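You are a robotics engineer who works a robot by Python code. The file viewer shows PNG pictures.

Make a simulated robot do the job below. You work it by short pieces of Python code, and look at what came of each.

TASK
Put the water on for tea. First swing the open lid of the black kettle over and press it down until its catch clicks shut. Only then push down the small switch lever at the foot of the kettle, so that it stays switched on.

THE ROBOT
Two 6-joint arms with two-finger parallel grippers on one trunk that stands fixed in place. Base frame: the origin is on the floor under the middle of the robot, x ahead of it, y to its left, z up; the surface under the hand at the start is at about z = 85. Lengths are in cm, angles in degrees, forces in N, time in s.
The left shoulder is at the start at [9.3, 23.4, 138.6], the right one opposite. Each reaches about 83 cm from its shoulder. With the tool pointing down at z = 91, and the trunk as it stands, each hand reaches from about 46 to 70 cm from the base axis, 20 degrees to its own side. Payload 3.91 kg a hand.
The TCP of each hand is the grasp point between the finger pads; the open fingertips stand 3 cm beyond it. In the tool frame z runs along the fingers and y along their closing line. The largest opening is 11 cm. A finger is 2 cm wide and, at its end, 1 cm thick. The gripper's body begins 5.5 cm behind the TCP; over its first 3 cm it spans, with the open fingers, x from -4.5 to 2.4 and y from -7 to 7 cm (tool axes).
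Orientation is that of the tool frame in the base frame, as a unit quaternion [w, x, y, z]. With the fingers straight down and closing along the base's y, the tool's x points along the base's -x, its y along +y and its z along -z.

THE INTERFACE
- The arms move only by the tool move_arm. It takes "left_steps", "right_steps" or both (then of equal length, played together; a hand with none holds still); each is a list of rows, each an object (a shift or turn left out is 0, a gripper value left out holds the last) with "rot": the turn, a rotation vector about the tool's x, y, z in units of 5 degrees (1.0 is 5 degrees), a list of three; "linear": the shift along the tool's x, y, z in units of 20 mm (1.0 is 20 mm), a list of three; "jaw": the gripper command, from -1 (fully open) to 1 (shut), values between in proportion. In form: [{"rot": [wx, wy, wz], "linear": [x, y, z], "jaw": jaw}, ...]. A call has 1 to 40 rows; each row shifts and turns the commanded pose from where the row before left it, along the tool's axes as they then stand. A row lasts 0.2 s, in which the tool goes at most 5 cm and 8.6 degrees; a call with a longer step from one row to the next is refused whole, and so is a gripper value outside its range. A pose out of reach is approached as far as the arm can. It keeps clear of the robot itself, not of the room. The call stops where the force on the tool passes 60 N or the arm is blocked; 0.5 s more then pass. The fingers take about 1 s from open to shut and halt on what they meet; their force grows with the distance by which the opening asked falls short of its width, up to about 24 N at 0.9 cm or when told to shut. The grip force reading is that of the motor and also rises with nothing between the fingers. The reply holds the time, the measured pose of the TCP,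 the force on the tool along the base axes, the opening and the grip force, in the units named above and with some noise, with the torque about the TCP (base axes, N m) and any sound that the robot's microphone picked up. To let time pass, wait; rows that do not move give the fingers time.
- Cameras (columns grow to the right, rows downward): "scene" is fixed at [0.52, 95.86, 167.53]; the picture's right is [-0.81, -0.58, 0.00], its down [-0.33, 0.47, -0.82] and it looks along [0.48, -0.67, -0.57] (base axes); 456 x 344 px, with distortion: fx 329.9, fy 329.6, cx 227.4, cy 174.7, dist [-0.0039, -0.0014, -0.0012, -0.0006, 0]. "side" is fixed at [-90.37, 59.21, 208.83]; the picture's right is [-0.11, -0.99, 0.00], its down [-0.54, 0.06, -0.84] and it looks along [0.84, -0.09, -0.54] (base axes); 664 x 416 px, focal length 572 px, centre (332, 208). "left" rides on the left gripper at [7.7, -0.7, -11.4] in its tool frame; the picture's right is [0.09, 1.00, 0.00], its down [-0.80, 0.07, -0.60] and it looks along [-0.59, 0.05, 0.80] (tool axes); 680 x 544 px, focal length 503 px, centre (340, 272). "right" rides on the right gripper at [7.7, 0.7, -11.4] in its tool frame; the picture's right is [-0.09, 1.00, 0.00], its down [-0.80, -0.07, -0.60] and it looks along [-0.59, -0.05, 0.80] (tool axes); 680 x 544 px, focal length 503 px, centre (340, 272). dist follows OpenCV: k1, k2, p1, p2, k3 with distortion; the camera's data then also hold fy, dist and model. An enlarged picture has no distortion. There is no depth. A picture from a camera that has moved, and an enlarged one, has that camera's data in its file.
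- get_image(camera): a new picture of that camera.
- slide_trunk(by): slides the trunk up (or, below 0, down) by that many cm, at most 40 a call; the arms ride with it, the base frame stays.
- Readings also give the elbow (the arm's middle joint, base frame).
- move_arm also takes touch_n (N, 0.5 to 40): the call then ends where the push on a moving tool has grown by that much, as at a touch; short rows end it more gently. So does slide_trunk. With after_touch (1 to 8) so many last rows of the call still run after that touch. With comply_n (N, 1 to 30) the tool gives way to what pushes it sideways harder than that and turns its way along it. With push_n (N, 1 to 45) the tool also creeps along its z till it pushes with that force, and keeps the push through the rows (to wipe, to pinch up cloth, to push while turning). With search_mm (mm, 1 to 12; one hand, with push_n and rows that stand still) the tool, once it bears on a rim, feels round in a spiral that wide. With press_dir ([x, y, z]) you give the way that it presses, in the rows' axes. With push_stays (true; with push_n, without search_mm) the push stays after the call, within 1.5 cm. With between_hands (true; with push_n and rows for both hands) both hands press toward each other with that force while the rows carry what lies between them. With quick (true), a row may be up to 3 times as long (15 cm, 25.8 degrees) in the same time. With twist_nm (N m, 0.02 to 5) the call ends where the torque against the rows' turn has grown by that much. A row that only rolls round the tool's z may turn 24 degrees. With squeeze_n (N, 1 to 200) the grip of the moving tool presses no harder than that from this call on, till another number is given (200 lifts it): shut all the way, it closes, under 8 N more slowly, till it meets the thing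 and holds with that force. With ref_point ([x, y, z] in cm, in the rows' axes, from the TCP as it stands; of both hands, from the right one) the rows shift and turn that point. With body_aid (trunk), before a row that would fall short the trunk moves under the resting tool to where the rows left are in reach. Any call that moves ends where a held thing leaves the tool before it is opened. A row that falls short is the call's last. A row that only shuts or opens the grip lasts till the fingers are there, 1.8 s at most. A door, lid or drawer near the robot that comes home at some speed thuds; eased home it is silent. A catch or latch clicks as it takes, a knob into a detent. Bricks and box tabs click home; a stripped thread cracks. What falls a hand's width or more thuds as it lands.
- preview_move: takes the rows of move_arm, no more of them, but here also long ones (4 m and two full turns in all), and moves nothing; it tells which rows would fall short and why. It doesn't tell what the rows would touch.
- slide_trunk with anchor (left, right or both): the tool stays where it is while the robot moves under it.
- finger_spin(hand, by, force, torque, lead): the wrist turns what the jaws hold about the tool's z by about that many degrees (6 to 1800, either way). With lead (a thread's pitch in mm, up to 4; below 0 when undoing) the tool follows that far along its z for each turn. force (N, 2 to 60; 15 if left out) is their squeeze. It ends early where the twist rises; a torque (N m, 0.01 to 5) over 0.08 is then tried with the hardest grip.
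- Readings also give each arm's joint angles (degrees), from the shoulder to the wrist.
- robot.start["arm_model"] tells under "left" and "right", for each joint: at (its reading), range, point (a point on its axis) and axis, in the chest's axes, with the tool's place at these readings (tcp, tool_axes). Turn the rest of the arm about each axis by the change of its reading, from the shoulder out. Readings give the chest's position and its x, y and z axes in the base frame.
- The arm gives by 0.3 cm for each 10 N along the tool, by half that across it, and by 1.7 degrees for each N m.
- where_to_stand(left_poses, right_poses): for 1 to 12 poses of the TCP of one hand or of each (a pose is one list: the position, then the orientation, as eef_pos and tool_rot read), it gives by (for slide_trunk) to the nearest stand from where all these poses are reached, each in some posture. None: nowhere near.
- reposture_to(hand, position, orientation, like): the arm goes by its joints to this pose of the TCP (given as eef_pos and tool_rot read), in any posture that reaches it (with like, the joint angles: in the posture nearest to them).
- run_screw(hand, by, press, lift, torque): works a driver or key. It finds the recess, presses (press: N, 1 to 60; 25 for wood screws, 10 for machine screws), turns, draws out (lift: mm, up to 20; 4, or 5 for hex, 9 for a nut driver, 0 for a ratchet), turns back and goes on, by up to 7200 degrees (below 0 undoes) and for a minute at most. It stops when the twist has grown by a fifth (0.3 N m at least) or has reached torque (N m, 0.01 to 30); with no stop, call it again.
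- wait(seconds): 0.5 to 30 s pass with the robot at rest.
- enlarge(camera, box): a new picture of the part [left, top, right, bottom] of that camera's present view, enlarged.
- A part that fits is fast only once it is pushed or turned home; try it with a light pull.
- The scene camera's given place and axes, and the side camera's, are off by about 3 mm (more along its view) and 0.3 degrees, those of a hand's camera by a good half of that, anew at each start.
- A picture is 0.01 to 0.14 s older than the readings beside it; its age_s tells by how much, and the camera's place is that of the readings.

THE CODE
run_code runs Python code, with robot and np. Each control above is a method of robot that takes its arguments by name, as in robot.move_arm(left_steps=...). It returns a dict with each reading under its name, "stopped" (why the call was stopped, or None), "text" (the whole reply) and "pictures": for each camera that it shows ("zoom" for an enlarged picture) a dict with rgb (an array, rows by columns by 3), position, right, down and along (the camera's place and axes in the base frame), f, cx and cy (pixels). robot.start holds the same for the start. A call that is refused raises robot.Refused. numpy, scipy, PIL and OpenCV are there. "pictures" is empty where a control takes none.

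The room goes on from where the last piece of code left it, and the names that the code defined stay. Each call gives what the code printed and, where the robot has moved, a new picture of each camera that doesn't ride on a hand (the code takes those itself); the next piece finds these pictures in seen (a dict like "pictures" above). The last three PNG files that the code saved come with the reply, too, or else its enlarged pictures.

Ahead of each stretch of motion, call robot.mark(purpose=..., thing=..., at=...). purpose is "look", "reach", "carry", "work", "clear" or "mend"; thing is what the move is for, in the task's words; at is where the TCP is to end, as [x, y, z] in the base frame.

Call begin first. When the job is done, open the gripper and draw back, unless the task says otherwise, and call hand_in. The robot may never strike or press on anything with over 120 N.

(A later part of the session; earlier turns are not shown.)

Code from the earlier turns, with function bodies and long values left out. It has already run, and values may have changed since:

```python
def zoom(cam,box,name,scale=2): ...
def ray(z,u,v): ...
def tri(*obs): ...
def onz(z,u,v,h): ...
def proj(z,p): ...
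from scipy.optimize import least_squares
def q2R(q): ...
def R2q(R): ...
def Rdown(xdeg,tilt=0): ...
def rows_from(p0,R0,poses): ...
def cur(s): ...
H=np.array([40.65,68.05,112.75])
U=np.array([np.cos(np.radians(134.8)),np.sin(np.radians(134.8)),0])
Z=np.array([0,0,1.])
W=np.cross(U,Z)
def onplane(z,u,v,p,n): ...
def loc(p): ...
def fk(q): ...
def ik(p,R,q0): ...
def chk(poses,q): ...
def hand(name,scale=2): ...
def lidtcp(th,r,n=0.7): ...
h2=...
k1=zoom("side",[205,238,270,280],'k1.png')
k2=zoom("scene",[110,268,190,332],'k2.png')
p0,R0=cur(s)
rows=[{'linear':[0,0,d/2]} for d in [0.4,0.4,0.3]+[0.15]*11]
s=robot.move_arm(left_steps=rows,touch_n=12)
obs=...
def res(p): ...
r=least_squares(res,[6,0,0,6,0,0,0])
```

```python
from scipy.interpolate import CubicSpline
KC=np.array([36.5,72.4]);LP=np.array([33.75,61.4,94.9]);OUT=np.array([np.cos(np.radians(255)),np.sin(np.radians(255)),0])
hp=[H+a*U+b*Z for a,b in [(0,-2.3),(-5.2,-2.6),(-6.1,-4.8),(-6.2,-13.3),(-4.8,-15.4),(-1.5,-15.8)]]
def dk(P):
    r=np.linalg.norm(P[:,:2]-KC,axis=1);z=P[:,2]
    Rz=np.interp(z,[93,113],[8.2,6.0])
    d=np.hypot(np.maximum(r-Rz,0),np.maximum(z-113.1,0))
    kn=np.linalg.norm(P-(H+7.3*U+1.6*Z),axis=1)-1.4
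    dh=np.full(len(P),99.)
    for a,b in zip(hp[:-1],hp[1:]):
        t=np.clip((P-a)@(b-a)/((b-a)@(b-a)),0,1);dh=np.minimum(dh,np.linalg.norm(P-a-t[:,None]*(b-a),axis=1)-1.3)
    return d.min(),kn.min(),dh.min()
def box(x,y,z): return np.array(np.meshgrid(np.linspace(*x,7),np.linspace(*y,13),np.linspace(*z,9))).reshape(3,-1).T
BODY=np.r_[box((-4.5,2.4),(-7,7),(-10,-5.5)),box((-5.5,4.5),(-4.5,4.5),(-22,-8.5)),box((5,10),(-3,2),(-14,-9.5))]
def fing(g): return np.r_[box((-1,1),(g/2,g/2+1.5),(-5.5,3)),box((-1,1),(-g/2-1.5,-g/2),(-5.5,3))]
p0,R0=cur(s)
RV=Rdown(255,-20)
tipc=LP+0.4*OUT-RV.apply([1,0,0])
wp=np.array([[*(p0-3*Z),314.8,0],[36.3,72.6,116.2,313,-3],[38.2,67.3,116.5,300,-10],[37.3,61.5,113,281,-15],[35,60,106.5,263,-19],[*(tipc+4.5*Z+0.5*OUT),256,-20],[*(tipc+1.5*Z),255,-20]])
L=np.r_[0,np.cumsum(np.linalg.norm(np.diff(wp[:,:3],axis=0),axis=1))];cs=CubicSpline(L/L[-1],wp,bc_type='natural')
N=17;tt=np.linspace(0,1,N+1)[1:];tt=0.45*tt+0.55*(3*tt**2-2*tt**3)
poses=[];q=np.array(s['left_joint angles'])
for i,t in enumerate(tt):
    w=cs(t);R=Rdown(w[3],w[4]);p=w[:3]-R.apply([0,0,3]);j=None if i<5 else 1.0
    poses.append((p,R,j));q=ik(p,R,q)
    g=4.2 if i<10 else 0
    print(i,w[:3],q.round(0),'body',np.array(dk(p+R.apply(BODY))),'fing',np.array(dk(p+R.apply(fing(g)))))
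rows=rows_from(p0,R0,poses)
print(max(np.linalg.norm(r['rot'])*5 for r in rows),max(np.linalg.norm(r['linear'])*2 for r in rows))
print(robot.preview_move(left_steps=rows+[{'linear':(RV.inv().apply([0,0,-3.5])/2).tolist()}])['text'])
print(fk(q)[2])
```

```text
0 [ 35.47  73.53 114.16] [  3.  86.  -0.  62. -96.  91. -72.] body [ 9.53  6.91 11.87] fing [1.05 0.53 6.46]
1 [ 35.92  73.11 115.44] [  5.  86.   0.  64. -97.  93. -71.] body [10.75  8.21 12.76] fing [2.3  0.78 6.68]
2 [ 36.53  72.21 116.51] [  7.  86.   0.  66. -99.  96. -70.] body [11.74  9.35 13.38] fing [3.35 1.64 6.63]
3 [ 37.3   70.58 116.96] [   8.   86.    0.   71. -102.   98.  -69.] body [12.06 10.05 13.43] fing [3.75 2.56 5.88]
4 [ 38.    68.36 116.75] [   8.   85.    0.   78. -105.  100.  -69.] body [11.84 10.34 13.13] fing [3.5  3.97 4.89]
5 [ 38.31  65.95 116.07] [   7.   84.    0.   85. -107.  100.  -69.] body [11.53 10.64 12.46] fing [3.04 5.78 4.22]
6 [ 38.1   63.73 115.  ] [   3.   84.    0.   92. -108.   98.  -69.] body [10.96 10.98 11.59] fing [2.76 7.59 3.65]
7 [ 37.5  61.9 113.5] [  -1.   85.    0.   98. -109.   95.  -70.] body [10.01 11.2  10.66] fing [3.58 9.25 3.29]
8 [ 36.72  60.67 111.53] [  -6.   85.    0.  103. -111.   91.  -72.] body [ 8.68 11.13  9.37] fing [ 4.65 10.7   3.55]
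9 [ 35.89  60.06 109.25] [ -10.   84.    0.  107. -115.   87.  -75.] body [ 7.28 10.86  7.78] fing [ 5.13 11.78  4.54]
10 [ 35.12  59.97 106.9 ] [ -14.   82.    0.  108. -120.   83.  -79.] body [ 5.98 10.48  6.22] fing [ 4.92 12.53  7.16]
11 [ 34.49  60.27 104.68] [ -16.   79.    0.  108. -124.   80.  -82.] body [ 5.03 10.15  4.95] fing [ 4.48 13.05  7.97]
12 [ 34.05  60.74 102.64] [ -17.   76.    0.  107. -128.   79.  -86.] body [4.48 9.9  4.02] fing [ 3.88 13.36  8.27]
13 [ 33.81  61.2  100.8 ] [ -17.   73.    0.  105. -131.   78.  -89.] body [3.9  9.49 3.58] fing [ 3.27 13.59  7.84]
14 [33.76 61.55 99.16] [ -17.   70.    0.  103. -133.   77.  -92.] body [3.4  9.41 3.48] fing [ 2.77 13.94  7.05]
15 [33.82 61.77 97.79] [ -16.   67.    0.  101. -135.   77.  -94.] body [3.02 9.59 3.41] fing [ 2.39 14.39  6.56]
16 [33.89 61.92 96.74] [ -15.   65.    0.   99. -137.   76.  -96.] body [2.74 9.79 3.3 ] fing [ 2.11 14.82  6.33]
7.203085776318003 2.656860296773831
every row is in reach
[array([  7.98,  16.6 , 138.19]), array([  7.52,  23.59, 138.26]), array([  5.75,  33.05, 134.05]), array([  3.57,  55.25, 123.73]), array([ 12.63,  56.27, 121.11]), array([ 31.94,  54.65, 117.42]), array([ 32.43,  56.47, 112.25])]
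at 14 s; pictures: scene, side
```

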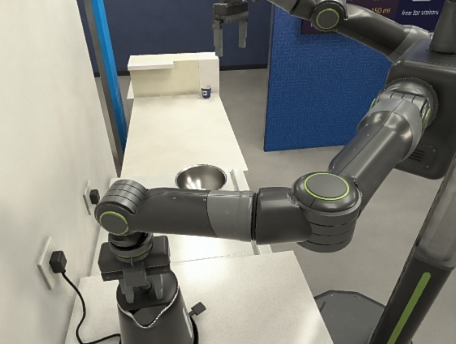

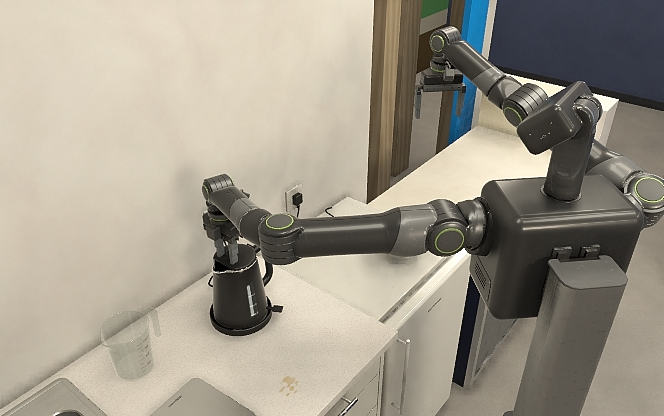

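```python
robot.mark(purpose="reach",thing="switch lever at the foot of the kettle",at=poses[-1][0].tolist())
s=robot.move_arm(left_steps=rows)
print(s['text']);print(poses[-1][0])
h3=hand('h3.png')
m1=zoom("side",[235,275,305,335],'m1.png')
m2=zoom("scene",[165,275,235,335],'m2.png')
```

```text
time_s: 18.0
left_eef_pos: [33.52, 60.97, 99.62]
left_tool_rot: [0.137, -0.6, 0.781, 0.105]
left_force: [0.4, 0.1, 0.4]
left_moment: [-0.01, 0.0, 0.01]
left_finger_gap: 0.0
left_finger_force: 17.5
left_joint angles: [-16.8, 66.5, 0.0, 100.8, -135.7, 75.8, -94.2]
left_elbow: [3.2, 55.44, 124.69]
right_eef_pos: [59.32, 11.57, 144.26]
right_tool_rot: [-0.002, 0.0, 1.0, -0.002]
right_force: [0.0, 0.2, 0.0]
right_moment: [-0.01, 0.02, 0.02]
right_finger_gap: 10.98
right_finger_force: 0.1
right_joint angles: [118.1, -10.9, 0.0, 7.4, 27.4, -114.6, 36.6]
right_elbow: [36.36, -4.43, 153.22]
left joints allow a turn about the tool's z of: [70.0, -260.0]
trunk travel left (down, up): [-87.6, 6.4]
chest position: [0.5, 0.35, 138.02]
chest axes: [[1.0, 0.0, -0.0035], [0.0, 1.0, -0.0033], [0.0035, 0.0033, 1.0]]
[33.62 60.93 99.56]
m1.png {'position': array([-90.37,  59.21, 208.83]), 'right': array([-0.11, -0.99,  0.  ]), 'down': array([-0.54,  0.06, -0.84]), 'along': array([ 0.84, -0.09, -0.54]), 'f': 3962.2, 'cx': 761.9, 'cy': -464.5, 'age_s': 0.1, 's': 2} (416, 664, 3)
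m2.png {'position': array([  0.52,  95.86, 167.53]), 'right': array([-0.81, -0.58,  0.  ]), 'down': array([-0.33,  0.47, -0.82]), 'along': array([ 0.48, -0.67, -0.57]), 'f': 1896.1, 'cx': 385.4, 'cy': -578.0, 'age_s': 0.103, 's': 2} (347, 456, 3)
at 18 s; pictures: scene, side, h3.png, m1.png, m2.png
```

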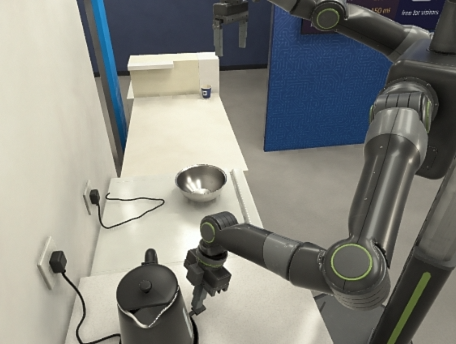

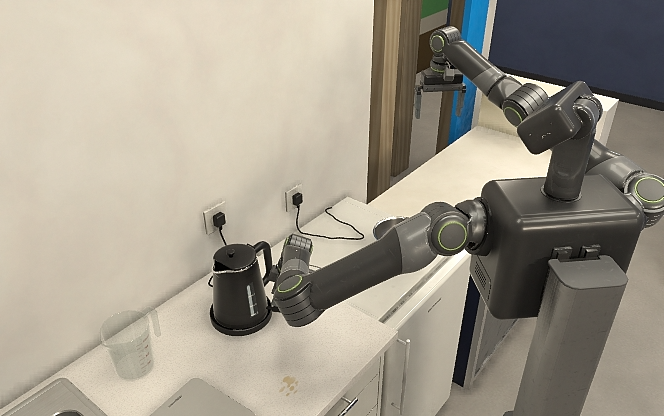

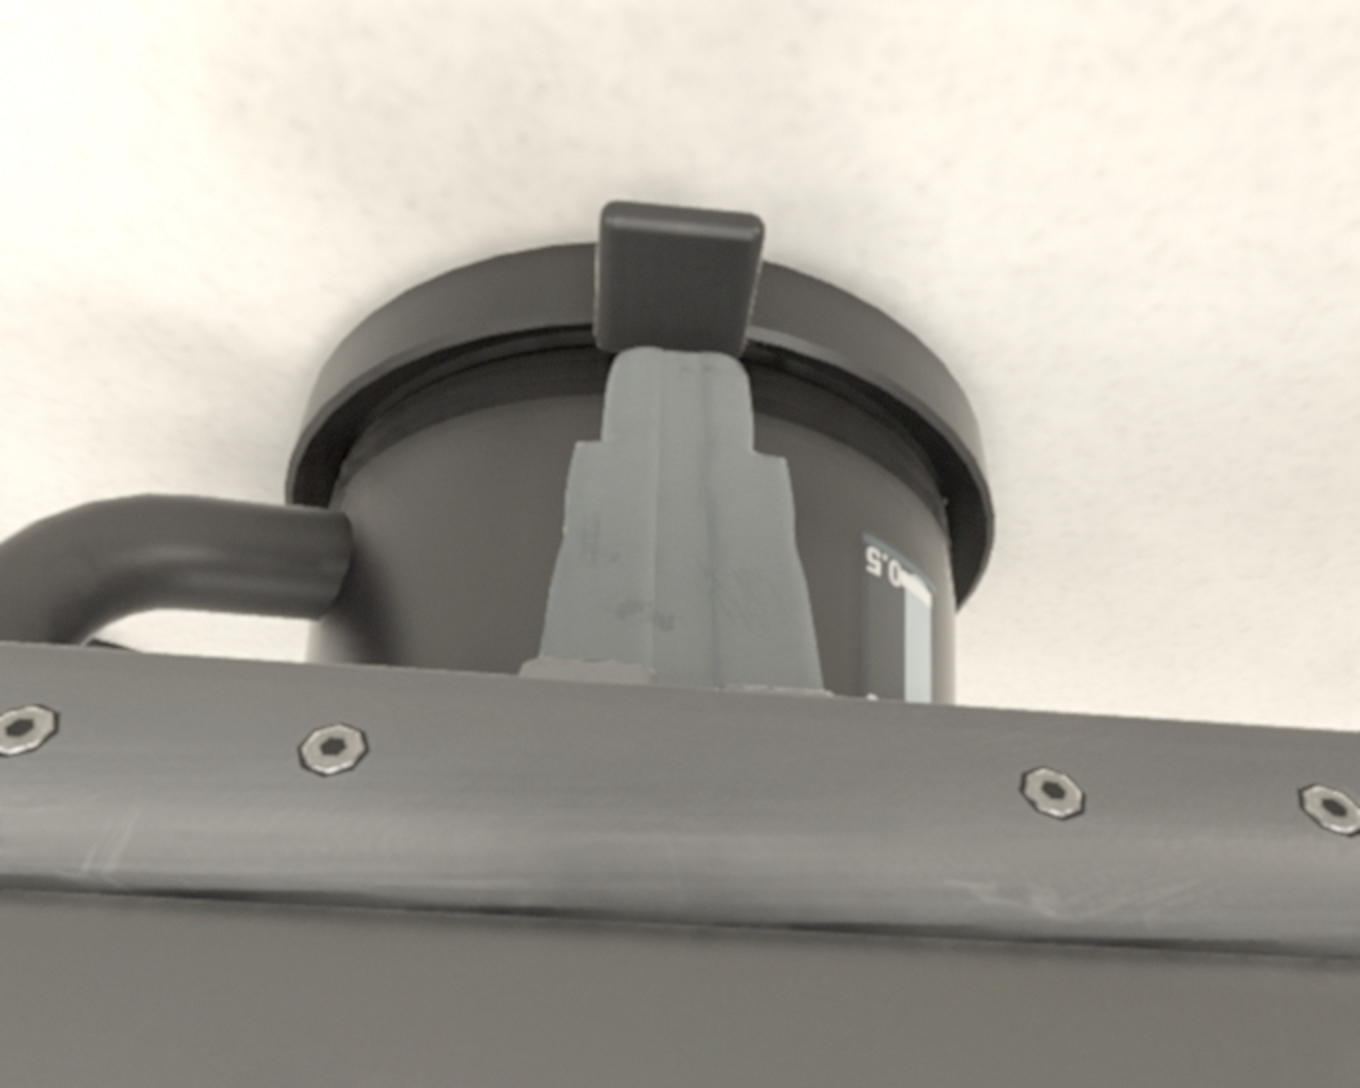

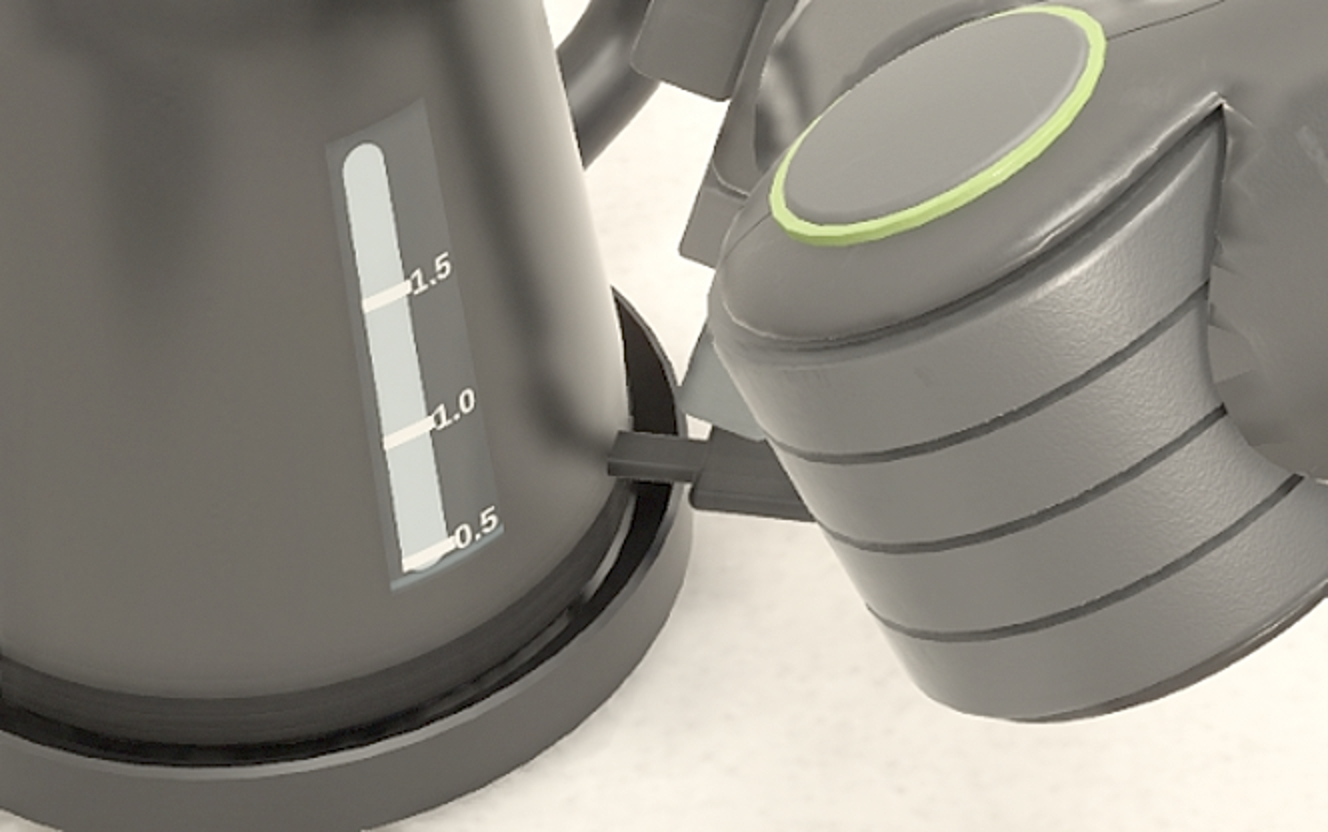

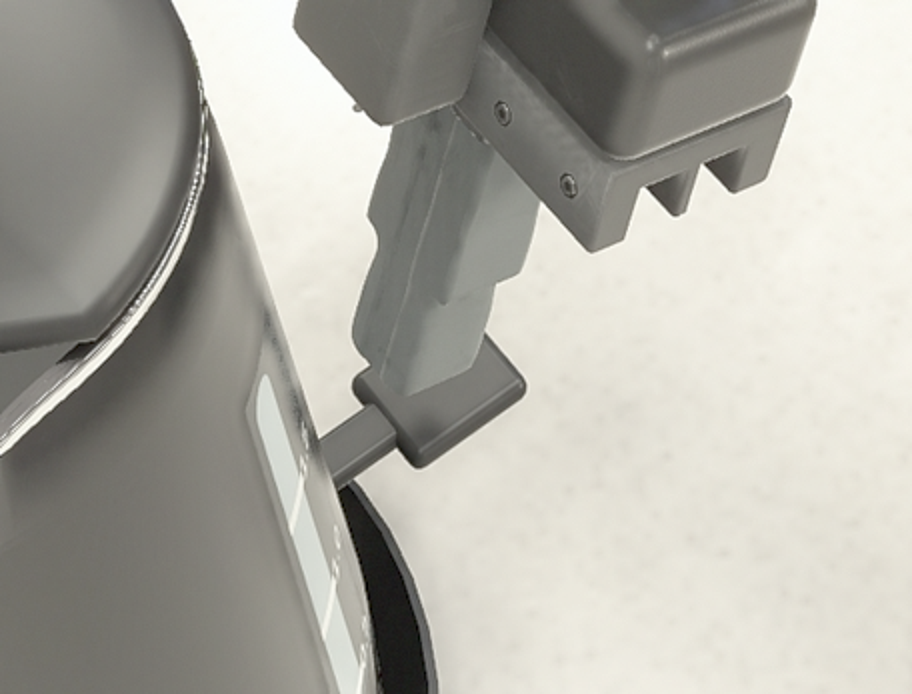

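```python
p0,R0=cur(s)
print(onz(h3,603,215,94.9),onz(h3,763,232,94.9), p0+R0.apply([1,0,3]))
dn=R0.inv().apply([0,0,-1.])
rows=[{'linear':(dn*d/2).tolist()} for d in [0.45,0.45,0.35]+[0.15]*15]
robot.mark(purpose="work",thing="switch lever at the foot of the kettle",at=[p0[0],p0[1],p0[2]-2.7])
s=robot.move_arm(left_steps=rows,touch_n=8)
print(s['text'])
h4=hand('h4.png')
m3=zoom("side",[235,275,305,335],'m3.png')
m4=zoom("scene",[165,275,235,335],'m4.png')
```

```text
[34.53 59.74 94.9 ] [32.12 60.43 94.9 ] [33.54 61.05 96.46]
time_s: 21.4
left_eef_pos: [33.59, 60.96, 97.19]
left_tool_rot: [0.138, -0.6, 0.781, 0.106]
left_force: [0.0, 1.1, 1.4]
left_moment: [0.02, -0.02, 0.0]
left_finger_gap: 0.0
left_finger_force: 17.4
left_joint angles: [-15.4, 61.7, 0.0, 98.1, -139.8, 75.6, -96.9]
left_elbow: [3.12, 54.39, 121.86]
right_eef_pos: [59.3, 11.56, 144.22]
right_tool_rot: [-0.002, 0.0, 1.0, -0.002]
right_force: [0.2, 0.5, 0.0]
right_moment: [0.02, 0.02, -0.03]
right_finger_gap: 10.98
right_finger_force: 0.0
right_joint angles: [118.1, -10.9, 0.0, 7.4, 27.4, -114.6, 36.6]
right_elbow: [36.8, -4.31, 152.88]
left joints allow a turn about the tool's z of: [70.0, -270.0]
trunk travel left (down, up): [-87.6, 6.4]
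chest position: [0.5, 0.32, 138.01]
chest axes: [[1.0, 0.0, -0.0034], [0.0, 1.0, -0.0031], [0.0034, 0.0031, 1.0]]
heard: click
stopped in row 14 (left hand): the force on the tool changed by as much as was asked; the commanded pose now lies on the row's line, as far along as the tool got
m3.png {'position': array([-90.37,  59.21, 208.83]), 'right': array([-0.11, -0.99,  0.  ]), 'down': array([-0.54,  0.06, -0.84]), 'along': array([ 0.84, -0.09, -0.54]), 'f': 3962.2, 'cx': 761.9, 'cy': -464.5, 'age_s': 0.04, 's': 2} (416, 664, 3)
m4.png {'position': array([  0.52,  95.86, 167.53]), 'right': array([-0.81, -0.58,  0.  ]), 'down': array([-0.33,  0.47, -0.82]), 'along': array([ 0.48, -0.67, -0.57]), 'f': 1896.1, 'cx': 385.4, 'cy': -578.0, 'age_s': 0.043, 's': 2} (347, 456, 3)
at 21 s; pictures: scene, side, h4.png, m3.png, m4.png
```

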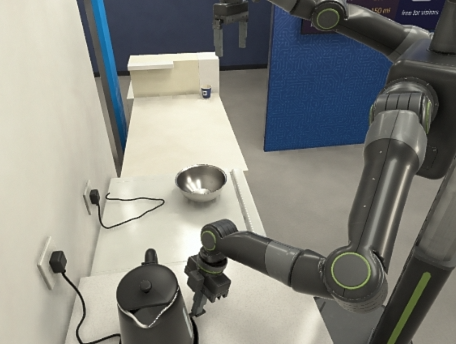

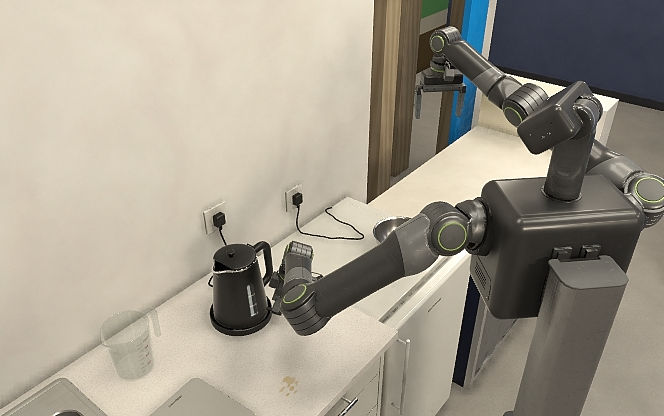

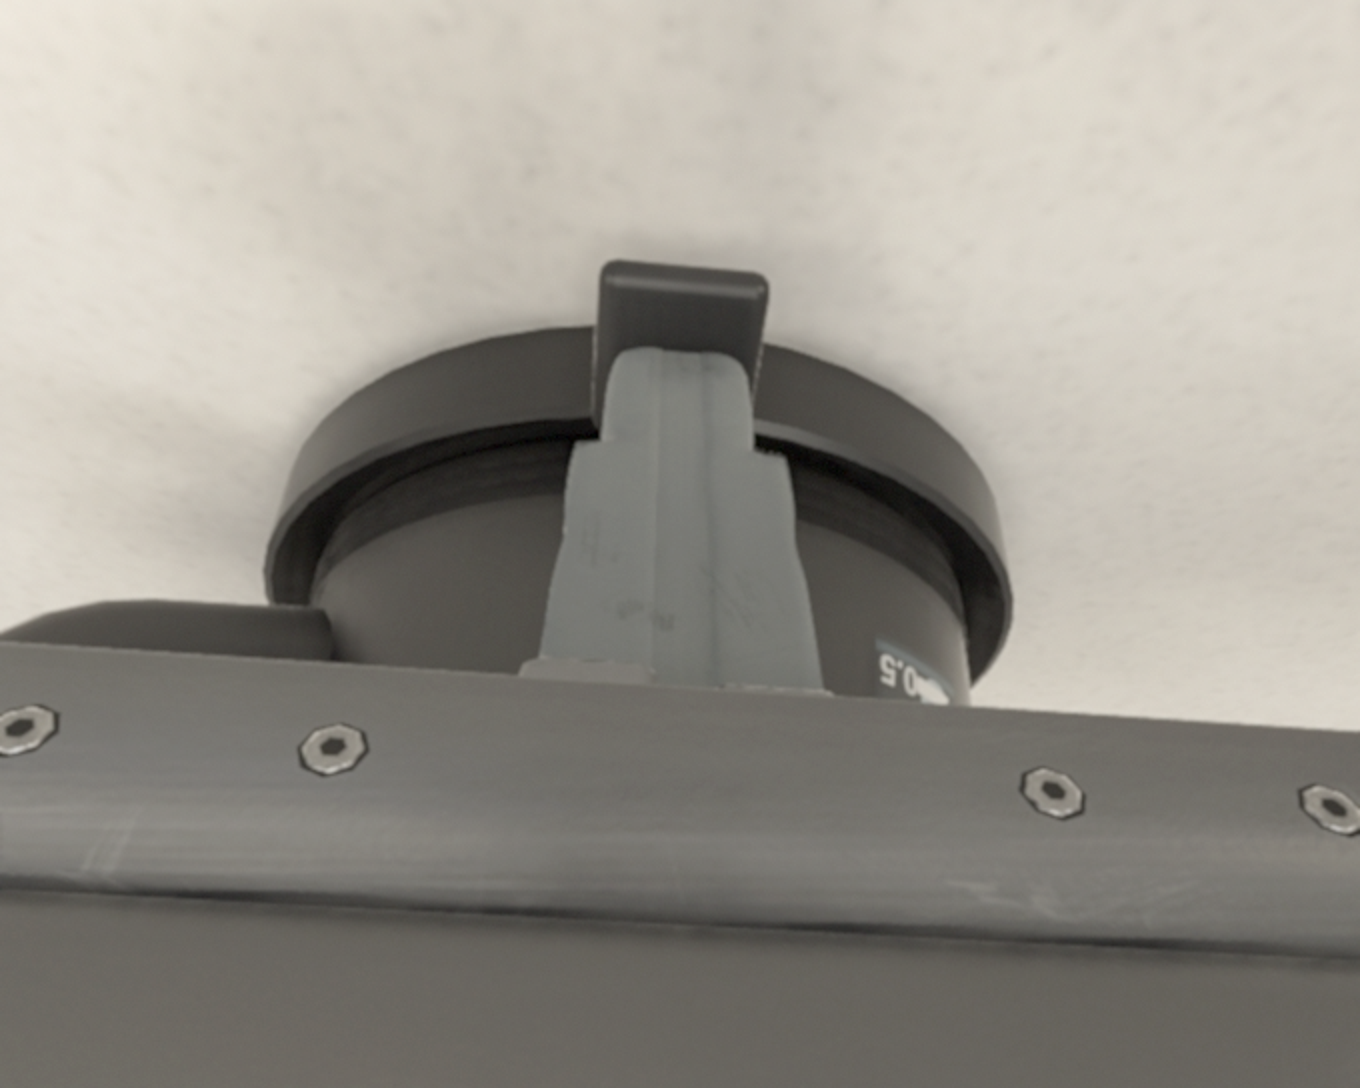

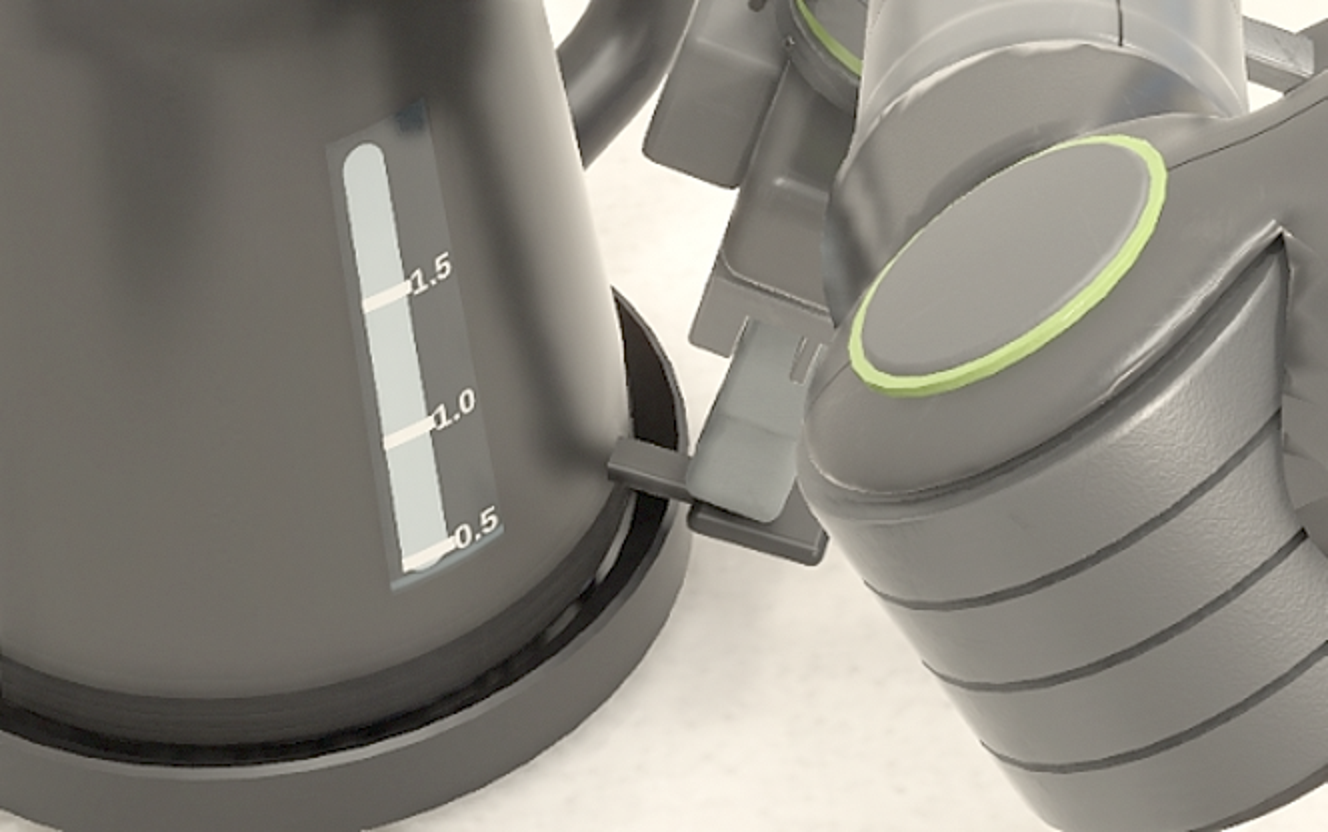

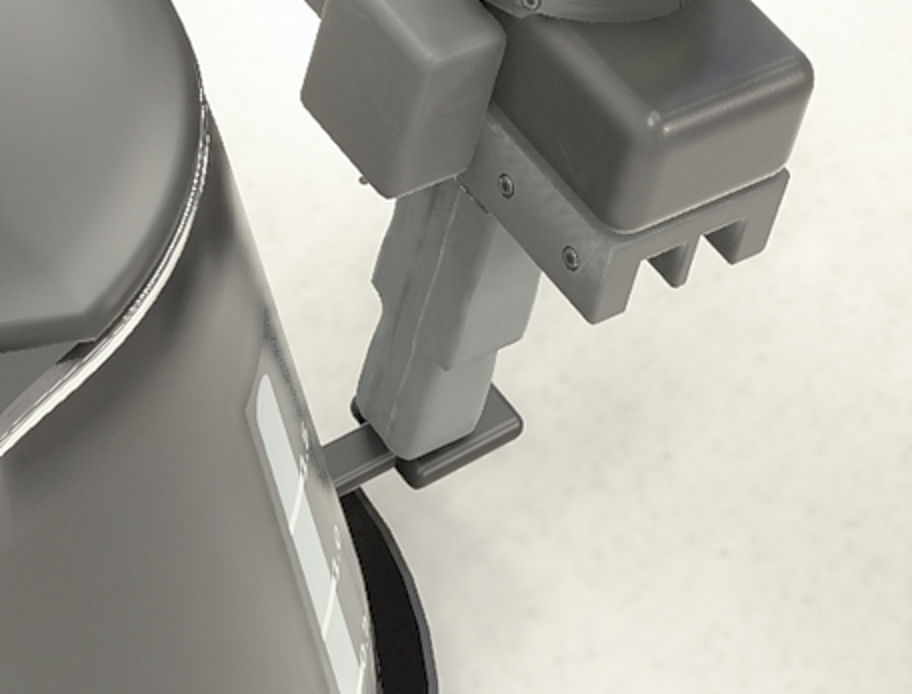

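```python
p0,R0=cur(s)
Pe=p0+np.array([1.0,-11.0,11.0]);ctrl=p0+R0.apply([0,0,-7])
tt=np.linspace(0,1,10)[1:];tt=0.5*tt+0.5*(3*tt**2-2*tt**3)
poses=[((1-t)**2*p0+2*t*(1-t)*ctrl+t*t*Pe,R0,None if i<3 else -1) for i,t in enumerate(tt)]
chk(poses,np.array(s['left_joint angles']))
print([np.round(min(dk(p+R.apply(np.r_[BODY,fing(11)]))),1) for p,R,j in poses])
rows=rows_from(p0,R0,poses)
pv=robot.preview_move(left_steps=rows)['text'];print(pv)
if pv.startswith('every row'):
    robot.mark(purpose="clear",thing="switch lever at the foot of the kettle",at=Pe.tolist())
    s=robot.move_arm(left_steps=rows);print(s['text'])
    s=robot.wait(seconds=1.5);print([l for l in s['text'].splitlines() if 'heard' in l or 'gap' in l])
    h5=hand('h5.png')
    m5=zoom("side",[195,225,305,345],'m5.png')
    m6=zoom("scene",[165,275,235,335],'m6.png')
```

```text
[33.51 60.59 98.13] [ -15.   62.    0.   98. -139.   76.  -97.] elb [  3.  54. 122.] err 0.00 marg 25
[33.44 59.96 99.42] [ -16.   64.    0.  101. -138.   78.  -95.] elb [  3.  55. 123.] err 0.00 marg 26
[ 33.42  59.03 100.9 ] [ -16.   66.    0.  104. -136.   79.  -92.] elb [  3.  56. 124.] err 0.00 marg 28
[ 33.47  57.78 102.46] [ -16.   68.   -0.  108. -135.   81.  -89.] elb [  4.  56. 126.] err 0.00 marg 29
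[ 33.61  56.26 103.98] [ -16.   70.   -0.  112. -134.   84.  -86.] elb [  4.  56. 126.] err 0.00 marg 30
[ 33.83  54.55 105.38] [ -15.   70.    0.  115. -133.   87.  -83.] elb [  4.  56. 126.] err 0.00 marg 28
[ 34.09  52.79 106.58] [ -13.   69.   -0.  119. -133.   91.  -81.] elb [  5.  56. 126.] err 0.00 marg 24
[ 34.37  51.19 107.54] [ -10.   68.   -0.  121. -134.   96.  -80.] elb [  6.  56. 125.] err 0.00 marg 19
[ 34.59  49.96 108.19] [  -9.   66.   -0.  123. -134.  100.  -80.] elb [  6.  56. 124.] err 0.00 marg 15
[np.float64(2.9), np.float64(3.7), np.float64(4.6), np.float64(5.6), np.float64(7.0), np.float64(8.5), np.float64(10.1), np.float64(11.6), np.float64(12.7)]
every row is in reach
time_s: 23.6
left_eef_pos: [34.47, 49.91, 108.33]
left_tool_rot: [0.139, -0.6, 0.781, 0.106]
left_force: [-0.9, 0.3, 0.0]
left_moment: [-0.01, 0.03, -0.02]
left_finger_gap: 10.96
left_finger_force: 0.1
left_joint angles: [-9.6, 68.0, 0.0, 124.6, -133.1, 98.9, -77.6]
left_elbow: [6.3, 56.02, 125.36]
right_eef_pos: [59.32, 11.53, 144.25]
right_tool_rot: [-0.002, 0.0, 1.0, -0.002]
right_force: [-0.1, -0.4, -0.4]
right_moment: [0.04, -0.01, -0.03]
right_finger_gap: 10.98
right_finger_force: 0.2
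right_joint angles: [118.2, -11.0, 0.0, 7.4, 27.4, -114.6, 36.6]
right_elbow: [36.52, -3.91, 153.11]
left joints allow a turn about the tool's z of: [90.0, -250.0]
trunk travel left (down, up): [-87.6, 6.4]
chest position: [0.5, 0.32, 138.08]
chest axes: [[1.0, 0.0, -0.0037], [0.0, 1.0, -0.0028], [0.0037, 0.0028, 1.0]]
['left_finger_gap: 10.96', 'right_finger_gap: 10.98']
m5.png {'position': array([-90.37,  59.21, 208.83]), 'right': array([-0.11, -0.99,  0.  ]), 'down': array([-0.54,  0.06, -0.84]), 'along': array([ 0.84, -0.09, -0.54]), 'f': 1981.1, 'cx': 616.3, 'cy': -58.9, 'age_s': 0.1, 's': 2} (416, 664, 3)
m6.png {'position': array([  0.52,  95.86, 167.53]), 'right': array([-0.81, -0.58,  0.  ]), 'down': array([-0.33,  0.47, -0.82]), 'along': array([ 0.48, -0.67, -0.57]), 'f': 1896.1, 'cx': 385.4, 'cy': -578.0, 'age_s': 0.104, 's': 2} (347, 456, 3)
at 25 s; pictures: scene, side, h5.png, m5.png, m6.png
```

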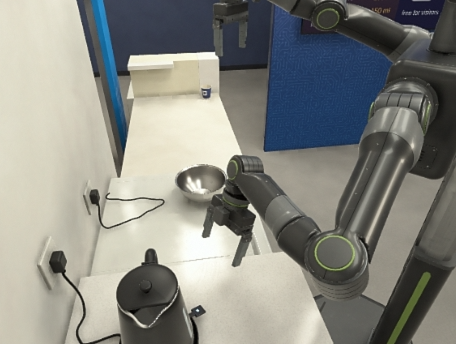

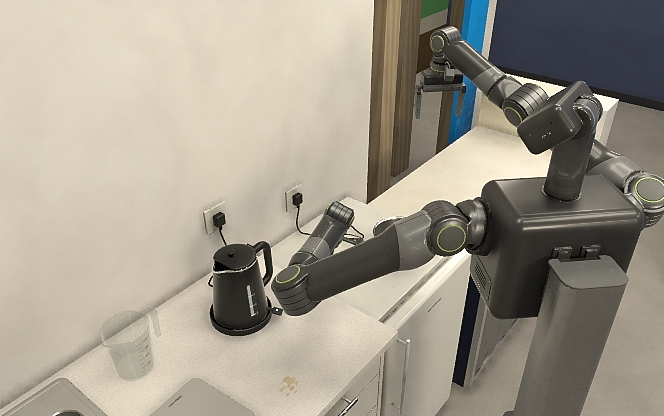

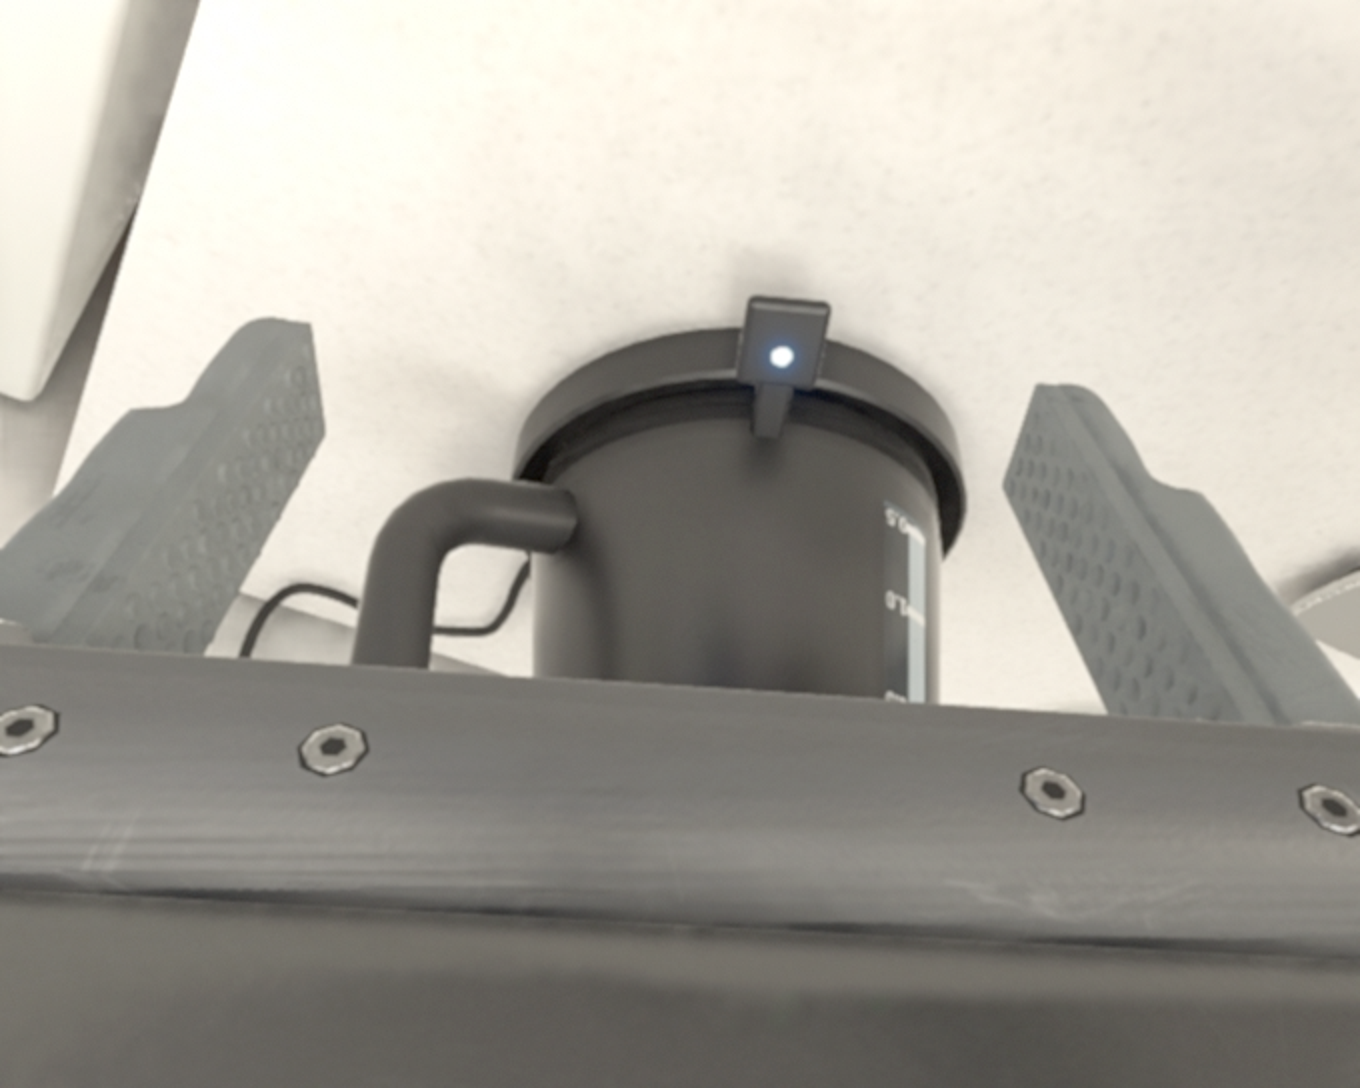

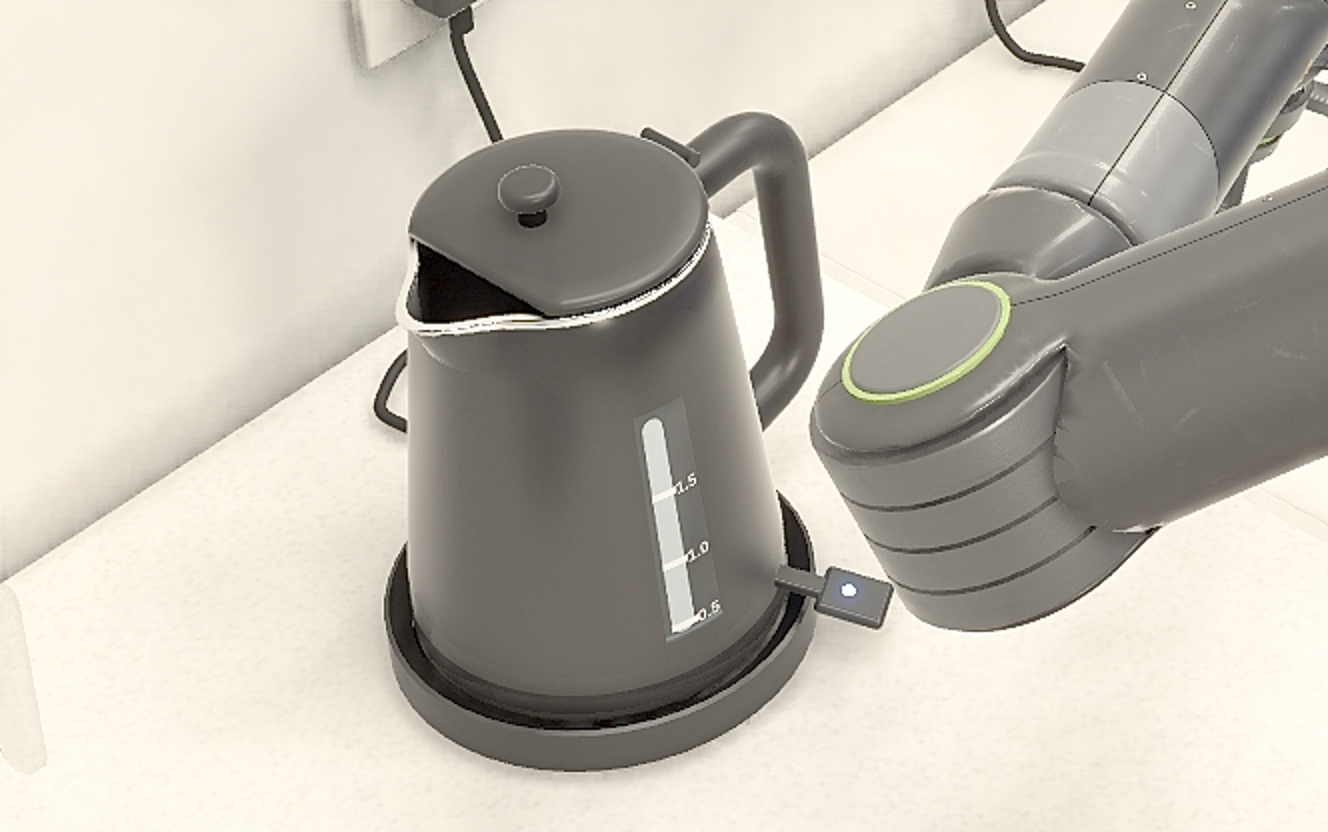

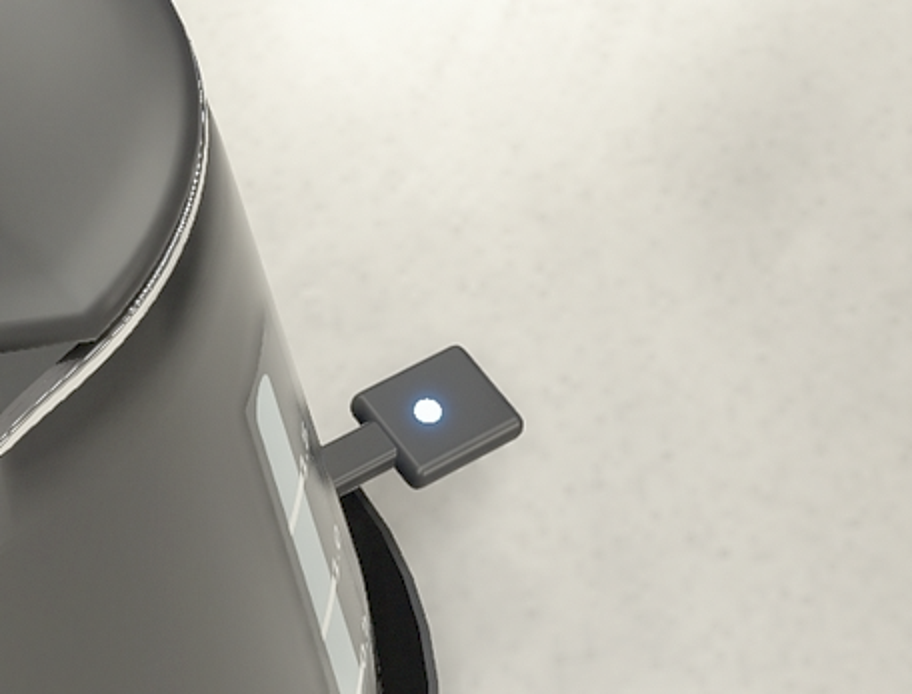

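Request:
hand_in()

```text
Handed in.
```

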